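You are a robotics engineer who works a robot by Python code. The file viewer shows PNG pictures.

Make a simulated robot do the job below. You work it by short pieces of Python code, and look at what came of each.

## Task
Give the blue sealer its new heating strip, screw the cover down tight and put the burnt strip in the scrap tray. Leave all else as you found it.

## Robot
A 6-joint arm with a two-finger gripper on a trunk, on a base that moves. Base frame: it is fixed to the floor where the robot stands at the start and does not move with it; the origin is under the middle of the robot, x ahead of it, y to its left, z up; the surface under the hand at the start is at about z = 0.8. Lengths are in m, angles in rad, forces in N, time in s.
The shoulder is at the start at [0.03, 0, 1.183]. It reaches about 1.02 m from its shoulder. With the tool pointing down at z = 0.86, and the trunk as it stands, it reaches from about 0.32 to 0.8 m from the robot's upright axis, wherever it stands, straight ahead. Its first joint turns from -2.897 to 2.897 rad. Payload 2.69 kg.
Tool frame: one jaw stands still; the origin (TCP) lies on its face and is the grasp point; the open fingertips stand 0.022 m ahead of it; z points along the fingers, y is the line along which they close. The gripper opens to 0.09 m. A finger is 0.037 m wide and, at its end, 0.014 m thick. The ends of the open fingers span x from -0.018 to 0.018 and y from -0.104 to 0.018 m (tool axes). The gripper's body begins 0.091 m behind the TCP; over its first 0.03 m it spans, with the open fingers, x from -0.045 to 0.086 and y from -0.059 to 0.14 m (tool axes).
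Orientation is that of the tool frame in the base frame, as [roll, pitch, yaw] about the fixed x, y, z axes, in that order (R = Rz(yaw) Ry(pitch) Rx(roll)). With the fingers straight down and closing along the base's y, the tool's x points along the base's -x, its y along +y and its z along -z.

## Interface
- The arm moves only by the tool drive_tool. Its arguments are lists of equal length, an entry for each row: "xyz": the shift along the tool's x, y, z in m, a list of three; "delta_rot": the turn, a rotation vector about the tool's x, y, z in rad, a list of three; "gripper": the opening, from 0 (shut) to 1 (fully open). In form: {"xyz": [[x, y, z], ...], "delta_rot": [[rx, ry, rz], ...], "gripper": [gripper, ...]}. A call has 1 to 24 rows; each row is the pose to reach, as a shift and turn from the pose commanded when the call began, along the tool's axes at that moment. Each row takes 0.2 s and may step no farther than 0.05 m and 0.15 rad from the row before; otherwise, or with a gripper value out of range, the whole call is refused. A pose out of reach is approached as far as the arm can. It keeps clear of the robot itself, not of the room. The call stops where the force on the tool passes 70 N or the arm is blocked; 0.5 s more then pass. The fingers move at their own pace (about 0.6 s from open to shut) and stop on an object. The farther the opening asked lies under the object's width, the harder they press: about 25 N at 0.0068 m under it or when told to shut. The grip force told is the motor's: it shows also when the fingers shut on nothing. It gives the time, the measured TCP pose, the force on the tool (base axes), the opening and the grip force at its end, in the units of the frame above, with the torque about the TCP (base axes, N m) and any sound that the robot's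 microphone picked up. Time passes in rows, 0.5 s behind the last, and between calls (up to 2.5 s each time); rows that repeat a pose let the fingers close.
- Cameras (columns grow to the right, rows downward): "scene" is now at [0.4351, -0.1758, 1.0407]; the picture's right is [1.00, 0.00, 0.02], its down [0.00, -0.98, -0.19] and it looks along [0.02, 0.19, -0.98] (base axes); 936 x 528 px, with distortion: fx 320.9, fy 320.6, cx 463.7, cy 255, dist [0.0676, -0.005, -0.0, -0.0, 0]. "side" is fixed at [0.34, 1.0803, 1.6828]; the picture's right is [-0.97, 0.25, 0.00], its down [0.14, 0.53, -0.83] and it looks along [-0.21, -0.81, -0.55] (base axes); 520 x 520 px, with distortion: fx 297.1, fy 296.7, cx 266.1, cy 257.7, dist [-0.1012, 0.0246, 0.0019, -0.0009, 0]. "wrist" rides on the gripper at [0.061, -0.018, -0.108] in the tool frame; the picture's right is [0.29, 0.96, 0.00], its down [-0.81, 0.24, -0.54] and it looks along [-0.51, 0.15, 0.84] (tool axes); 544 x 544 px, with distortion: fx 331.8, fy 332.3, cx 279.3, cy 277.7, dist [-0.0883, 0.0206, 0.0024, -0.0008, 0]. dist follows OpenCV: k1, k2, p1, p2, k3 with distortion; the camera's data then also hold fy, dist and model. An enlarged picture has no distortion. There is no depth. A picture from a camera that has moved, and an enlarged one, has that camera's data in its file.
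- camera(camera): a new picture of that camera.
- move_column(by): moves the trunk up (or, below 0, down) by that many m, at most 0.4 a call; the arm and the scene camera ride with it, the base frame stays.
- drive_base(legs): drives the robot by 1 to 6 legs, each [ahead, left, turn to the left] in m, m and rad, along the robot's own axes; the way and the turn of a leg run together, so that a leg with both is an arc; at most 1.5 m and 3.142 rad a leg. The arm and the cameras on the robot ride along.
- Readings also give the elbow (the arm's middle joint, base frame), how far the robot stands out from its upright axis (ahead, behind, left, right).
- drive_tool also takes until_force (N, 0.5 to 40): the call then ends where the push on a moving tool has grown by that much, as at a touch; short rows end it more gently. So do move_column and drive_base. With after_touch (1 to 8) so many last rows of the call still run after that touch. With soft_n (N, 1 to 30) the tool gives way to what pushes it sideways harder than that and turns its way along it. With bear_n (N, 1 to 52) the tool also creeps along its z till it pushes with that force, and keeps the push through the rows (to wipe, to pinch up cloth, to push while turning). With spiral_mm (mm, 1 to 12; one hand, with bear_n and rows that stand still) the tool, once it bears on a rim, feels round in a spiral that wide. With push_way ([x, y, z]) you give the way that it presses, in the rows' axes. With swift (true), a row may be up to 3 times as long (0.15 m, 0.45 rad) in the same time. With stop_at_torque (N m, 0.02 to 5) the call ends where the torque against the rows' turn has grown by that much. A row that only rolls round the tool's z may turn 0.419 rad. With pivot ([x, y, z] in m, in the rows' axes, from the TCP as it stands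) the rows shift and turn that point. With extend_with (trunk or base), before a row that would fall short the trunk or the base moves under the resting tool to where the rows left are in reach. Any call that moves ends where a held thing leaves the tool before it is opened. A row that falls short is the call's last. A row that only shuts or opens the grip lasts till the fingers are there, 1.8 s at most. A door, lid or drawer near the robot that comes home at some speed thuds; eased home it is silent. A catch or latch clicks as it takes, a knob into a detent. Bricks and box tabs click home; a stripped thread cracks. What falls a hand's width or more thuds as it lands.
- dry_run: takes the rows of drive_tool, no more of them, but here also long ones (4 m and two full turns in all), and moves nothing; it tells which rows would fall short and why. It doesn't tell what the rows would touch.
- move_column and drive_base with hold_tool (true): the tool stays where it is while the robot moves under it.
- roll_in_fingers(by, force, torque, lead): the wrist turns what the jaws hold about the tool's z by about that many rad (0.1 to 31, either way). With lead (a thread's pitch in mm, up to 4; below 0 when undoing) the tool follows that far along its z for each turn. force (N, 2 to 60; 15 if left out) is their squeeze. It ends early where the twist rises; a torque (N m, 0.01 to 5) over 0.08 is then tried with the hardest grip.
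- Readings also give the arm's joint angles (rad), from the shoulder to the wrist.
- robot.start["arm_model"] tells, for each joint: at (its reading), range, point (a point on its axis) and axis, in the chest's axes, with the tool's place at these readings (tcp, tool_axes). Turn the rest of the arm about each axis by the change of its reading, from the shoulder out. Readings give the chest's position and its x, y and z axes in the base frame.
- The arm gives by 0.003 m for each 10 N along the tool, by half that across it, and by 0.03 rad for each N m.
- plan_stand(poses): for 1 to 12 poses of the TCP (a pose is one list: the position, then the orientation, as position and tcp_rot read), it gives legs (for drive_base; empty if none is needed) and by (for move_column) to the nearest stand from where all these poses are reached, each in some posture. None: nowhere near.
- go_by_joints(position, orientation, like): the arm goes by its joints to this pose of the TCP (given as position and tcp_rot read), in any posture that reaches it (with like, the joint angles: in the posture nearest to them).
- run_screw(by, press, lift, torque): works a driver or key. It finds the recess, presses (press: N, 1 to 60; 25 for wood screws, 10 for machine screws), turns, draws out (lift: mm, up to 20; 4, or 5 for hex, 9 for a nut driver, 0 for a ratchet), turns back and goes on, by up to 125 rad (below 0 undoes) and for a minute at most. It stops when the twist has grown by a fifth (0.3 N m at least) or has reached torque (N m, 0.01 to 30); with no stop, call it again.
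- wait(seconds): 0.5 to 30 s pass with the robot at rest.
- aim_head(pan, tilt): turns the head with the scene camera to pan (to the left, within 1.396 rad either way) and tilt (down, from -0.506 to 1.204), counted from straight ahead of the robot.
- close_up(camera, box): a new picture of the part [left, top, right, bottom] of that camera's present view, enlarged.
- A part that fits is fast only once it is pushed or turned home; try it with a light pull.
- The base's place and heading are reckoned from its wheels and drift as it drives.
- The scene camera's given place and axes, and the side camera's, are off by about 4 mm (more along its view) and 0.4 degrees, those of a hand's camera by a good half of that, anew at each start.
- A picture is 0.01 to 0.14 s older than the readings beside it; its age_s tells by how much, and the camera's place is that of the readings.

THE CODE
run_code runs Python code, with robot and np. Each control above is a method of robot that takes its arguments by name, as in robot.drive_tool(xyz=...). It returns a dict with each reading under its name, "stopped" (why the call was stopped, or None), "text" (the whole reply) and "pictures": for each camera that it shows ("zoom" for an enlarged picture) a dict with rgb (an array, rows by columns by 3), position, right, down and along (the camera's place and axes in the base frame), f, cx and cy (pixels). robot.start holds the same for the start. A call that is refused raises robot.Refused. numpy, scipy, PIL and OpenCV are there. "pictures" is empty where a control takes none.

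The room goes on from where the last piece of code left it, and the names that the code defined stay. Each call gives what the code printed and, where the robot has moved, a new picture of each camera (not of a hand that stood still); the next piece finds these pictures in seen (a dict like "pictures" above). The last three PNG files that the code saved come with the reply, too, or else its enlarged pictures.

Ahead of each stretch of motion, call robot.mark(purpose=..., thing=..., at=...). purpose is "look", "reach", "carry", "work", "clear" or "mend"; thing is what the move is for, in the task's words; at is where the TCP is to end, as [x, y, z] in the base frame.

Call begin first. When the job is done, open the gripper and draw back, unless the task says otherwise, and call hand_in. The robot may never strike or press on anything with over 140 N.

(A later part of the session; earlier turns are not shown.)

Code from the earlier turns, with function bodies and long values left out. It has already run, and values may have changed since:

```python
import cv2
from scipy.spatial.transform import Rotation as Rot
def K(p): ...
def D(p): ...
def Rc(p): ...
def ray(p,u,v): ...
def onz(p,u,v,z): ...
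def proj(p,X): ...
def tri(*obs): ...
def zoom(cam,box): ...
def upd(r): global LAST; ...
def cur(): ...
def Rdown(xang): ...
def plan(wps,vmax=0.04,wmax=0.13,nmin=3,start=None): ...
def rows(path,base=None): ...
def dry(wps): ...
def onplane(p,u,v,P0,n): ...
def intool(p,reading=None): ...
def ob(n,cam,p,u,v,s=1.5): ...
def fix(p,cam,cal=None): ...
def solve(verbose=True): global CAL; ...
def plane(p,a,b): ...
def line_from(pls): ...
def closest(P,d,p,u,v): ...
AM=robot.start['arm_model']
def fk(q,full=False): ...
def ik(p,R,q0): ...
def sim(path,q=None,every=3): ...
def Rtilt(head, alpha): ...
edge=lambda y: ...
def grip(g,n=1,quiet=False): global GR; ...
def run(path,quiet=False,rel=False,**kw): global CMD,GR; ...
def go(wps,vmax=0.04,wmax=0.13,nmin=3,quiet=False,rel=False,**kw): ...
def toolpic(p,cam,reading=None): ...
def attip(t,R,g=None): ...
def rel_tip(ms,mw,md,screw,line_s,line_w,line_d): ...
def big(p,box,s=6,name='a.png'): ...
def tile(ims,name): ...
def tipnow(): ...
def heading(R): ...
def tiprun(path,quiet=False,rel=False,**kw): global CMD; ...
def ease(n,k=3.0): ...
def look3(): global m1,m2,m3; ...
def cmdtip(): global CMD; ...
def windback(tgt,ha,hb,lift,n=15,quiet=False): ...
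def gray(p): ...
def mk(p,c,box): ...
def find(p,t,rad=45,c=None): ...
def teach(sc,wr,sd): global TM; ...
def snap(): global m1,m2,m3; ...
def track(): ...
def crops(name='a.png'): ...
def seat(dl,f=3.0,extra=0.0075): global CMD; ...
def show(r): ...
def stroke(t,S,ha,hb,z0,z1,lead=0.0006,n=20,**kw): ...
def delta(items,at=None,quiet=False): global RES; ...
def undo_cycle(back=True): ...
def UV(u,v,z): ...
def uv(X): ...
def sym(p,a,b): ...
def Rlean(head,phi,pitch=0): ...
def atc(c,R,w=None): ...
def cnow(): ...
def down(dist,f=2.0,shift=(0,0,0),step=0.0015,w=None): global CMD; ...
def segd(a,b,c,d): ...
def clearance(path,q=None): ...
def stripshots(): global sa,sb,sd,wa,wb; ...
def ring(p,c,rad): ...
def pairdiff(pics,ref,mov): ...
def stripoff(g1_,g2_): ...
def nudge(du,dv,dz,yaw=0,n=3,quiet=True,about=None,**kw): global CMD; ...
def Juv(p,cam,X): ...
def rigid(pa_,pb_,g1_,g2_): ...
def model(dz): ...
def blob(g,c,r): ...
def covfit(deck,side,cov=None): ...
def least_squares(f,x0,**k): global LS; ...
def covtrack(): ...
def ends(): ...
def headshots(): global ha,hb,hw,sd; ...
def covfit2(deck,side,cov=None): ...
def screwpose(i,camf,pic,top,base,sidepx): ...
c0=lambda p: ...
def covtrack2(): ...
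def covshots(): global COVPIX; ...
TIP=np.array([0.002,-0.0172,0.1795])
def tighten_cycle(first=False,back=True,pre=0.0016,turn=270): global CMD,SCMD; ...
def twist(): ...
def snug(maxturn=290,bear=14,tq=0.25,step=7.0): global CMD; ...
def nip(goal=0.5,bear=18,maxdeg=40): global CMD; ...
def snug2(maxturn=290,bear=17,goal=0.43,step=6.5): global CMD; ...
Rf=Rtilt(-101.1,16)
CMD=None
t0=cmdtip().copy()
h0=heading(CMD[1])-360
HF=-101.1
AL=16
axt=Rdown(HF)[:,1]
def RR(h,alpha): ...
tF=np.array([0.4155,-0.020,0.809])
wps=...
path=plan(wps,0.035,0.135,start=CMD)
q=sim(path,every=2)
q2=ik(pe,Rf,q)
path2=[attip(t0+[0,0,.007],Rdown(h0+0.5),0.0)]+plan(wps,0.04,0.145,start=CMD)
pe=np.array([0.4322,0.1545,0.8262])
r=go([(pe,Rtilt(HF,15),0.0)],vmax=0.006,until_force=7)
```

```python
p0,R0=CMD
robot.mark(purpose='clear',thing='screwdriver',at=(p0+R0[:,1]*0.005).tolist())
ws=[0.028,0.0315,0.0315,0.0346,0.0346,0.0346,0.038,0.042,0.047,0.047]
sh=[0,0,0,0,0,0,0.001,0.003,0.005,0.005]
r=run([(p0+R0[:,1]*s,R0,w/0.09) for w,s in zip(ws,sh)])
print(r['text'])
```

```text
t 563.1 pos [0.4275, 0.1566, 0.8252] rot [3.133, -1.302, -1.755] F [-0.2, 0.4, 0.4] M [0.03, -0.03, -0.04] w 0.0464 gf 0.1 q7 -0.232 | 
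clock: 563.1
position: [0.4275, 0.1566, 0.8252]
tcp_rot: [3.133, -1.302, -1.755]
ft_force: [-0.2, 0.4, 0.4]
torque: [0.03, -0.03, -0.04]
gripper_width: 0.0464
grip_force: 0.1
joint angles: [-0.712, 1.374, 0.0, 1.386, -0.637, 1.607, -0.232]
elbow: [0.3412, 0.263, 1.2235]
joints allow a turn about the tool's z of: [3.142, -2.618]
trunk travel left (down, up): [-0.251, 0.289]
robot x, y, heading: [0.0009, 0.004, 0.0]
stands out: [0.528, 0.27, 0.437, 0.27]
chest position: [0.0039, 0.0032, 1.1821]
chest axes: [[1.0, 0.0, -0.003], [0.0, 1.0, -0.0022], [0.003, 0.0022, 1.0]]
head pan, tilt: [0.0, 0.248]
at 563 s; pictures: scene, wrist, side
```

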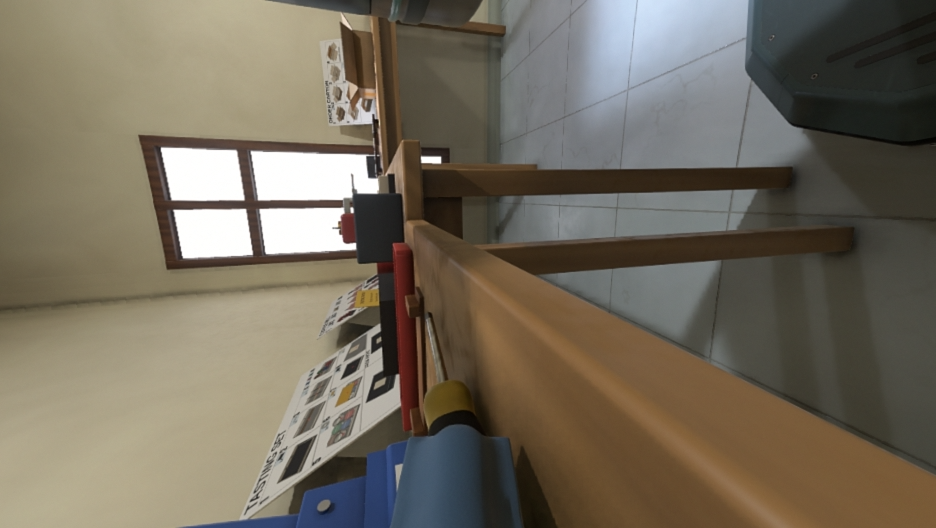

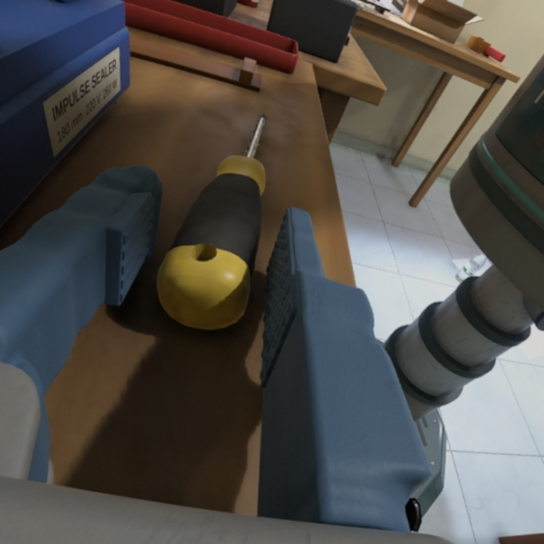

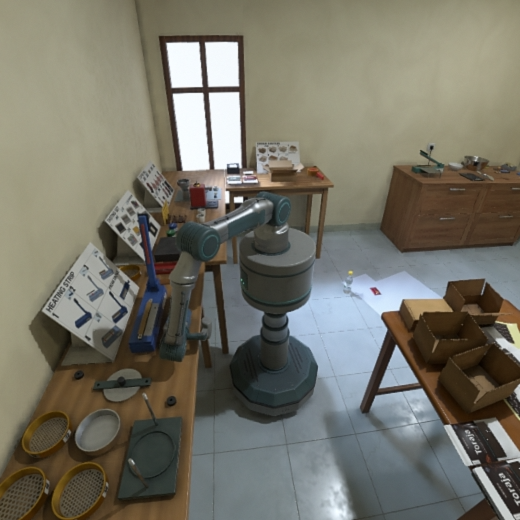

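```python
p0,R0=CMD;pend=np.array([0.41,0.10,1.05])
path=plan([(p0+[0,0.004,0.035],R0,0.54),(np.array([0.42,0.15,0.94]),Rtilt(HF,35),0.8),(pend,Rtilt(HF,78),1.0)],0.04,0.13,start=CMD)
clearance(path)
robot.mark(purpose='clear',thing='hand, away from the screwdriver and the sealer',at=pend.tolist())
r=run(path)
```

```text
lever clearance {'forearm': (0.217, 10), 'wrist': (0.178, 10), 'body': (0.147, 10), 'head': (0.241, 10), 'neck': (0.212, 10), 'cam': (0.139, 10), 'finger': (0.13, 10)} max dq 0.14 q end [-0.35  0.3   0.    2.2  -0.25  0.77 -0.83]
t 565.8 pos [0.4098, 0.1013, 1.0498] rot [-3.139, -0.206, -1.767] F [-0.4, -0.5, 0.0] M [-0.01, 0.0, 0.03] w 0.0901 gf 0.1 q7 -0.815 |
at 566 s; pictures: scene, wrist, side
```

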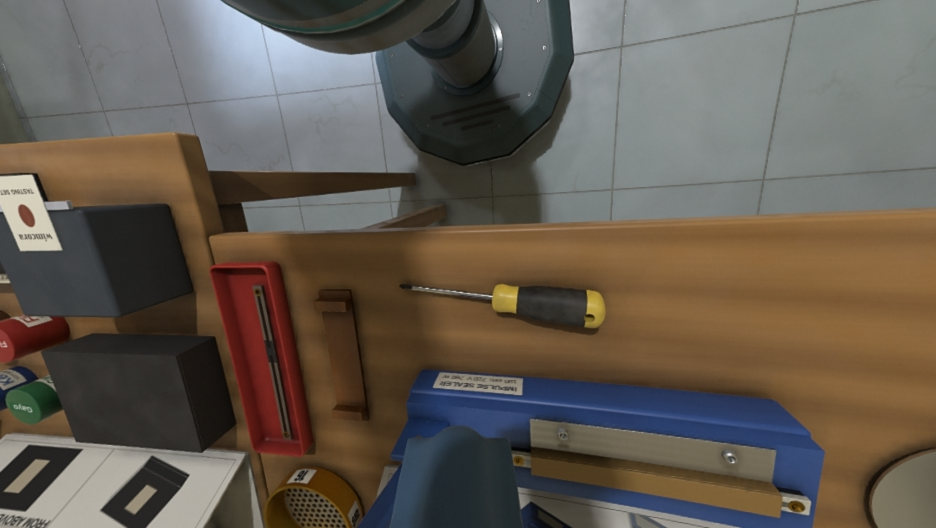

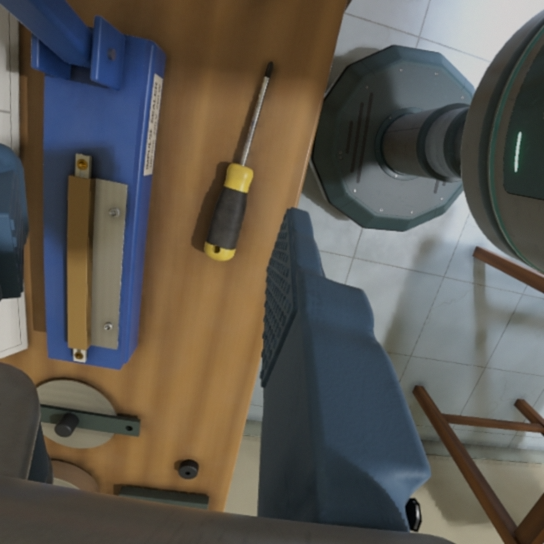

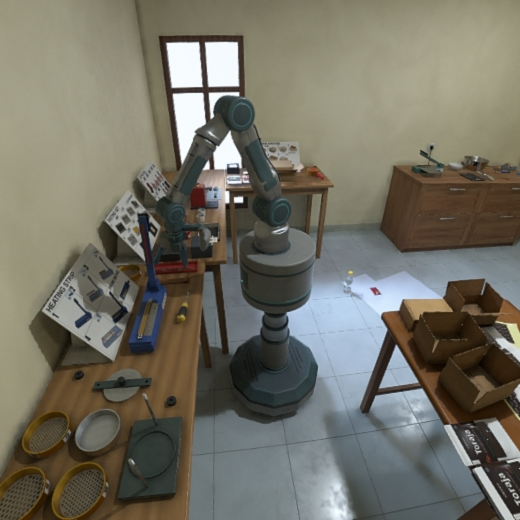

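```python
from PIL import Image
sc=fix(seen['scene'],'scene')
tp=onz(sc,400,286,0.803);bt=onz(sc,605,311,0.817);print('tip',tp,'butt',bt,'heading',np.degrees(np.arctan2(*(tp-bt)[[1,0]])))
a=robot.start['pictures']['side']['rgb'];b=seen['side']['rgb']
crop=lambda im:cv2.resize(np.array(im,np.uint8)[170:520,0:260],None,fx=2.4,fy=2.4,interpolation=cv2.INTER_CUBIC)
Image.fromarray(np.hstack([crop(a),crop(b)])).save('cmp.png')
z1=zoom('scene',[505,405,625,490]);z2=zoom('scene',[705,435,835,525]);z3=zoom('side',[130,294,175,344]);z4=zoom('scene',[180,250,380,470])
h=lambda im,H=400:cv2.resize(np.array(im['rgb'],np.uint8),(int(im['rgb'].shape[1]*H/im['rgb'].shape[0]),H),interpolation=cv2.INTER_AREA)
Image.fromarray(np.hstack([h(z1),h(z2)])).save('ends.png')
Image.fromarray(np.hstack([h(z3,520),h(z4,520)])).save('rest.png')
```

```text
tip [ 0.4143 -0.0264  0.803 ] butt [0.458  0.1766 0.817 ] heading -102.1337554472899
at 566 s; pictures: cmp.png, ends.png, rest.png
```

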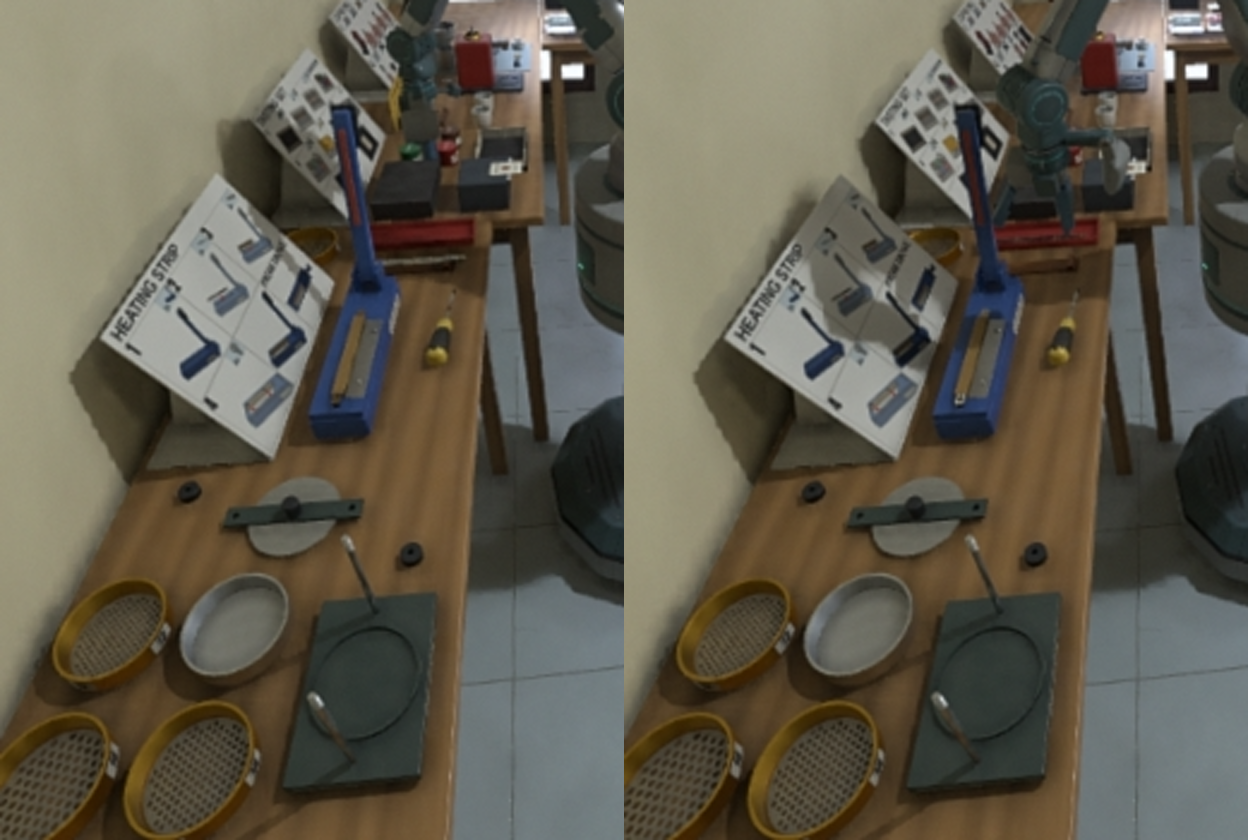

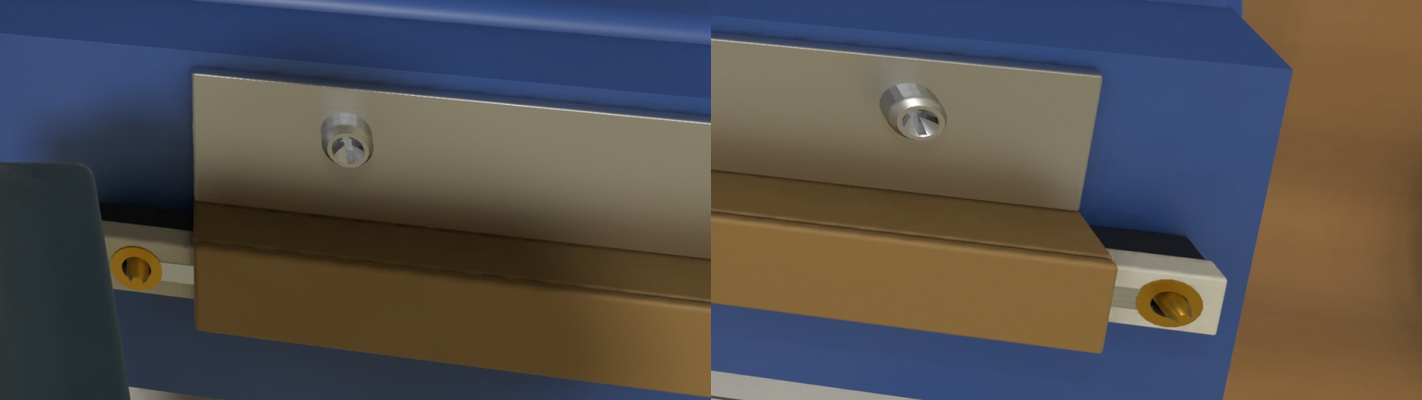

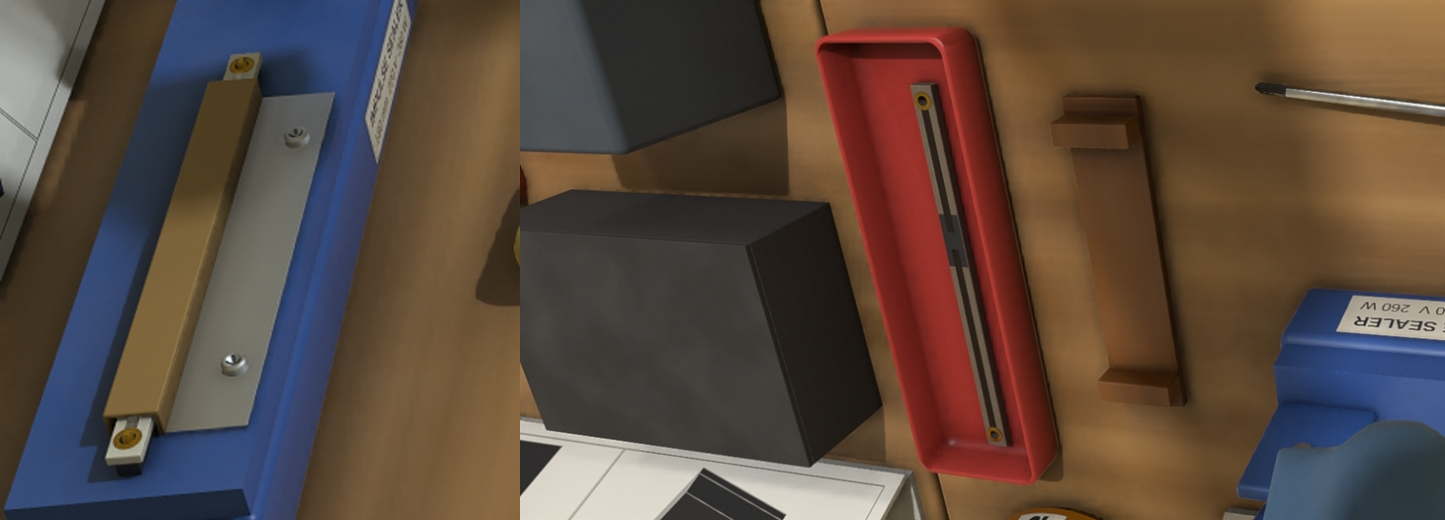

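Request:
hand_in()

```text
Handed in.
```

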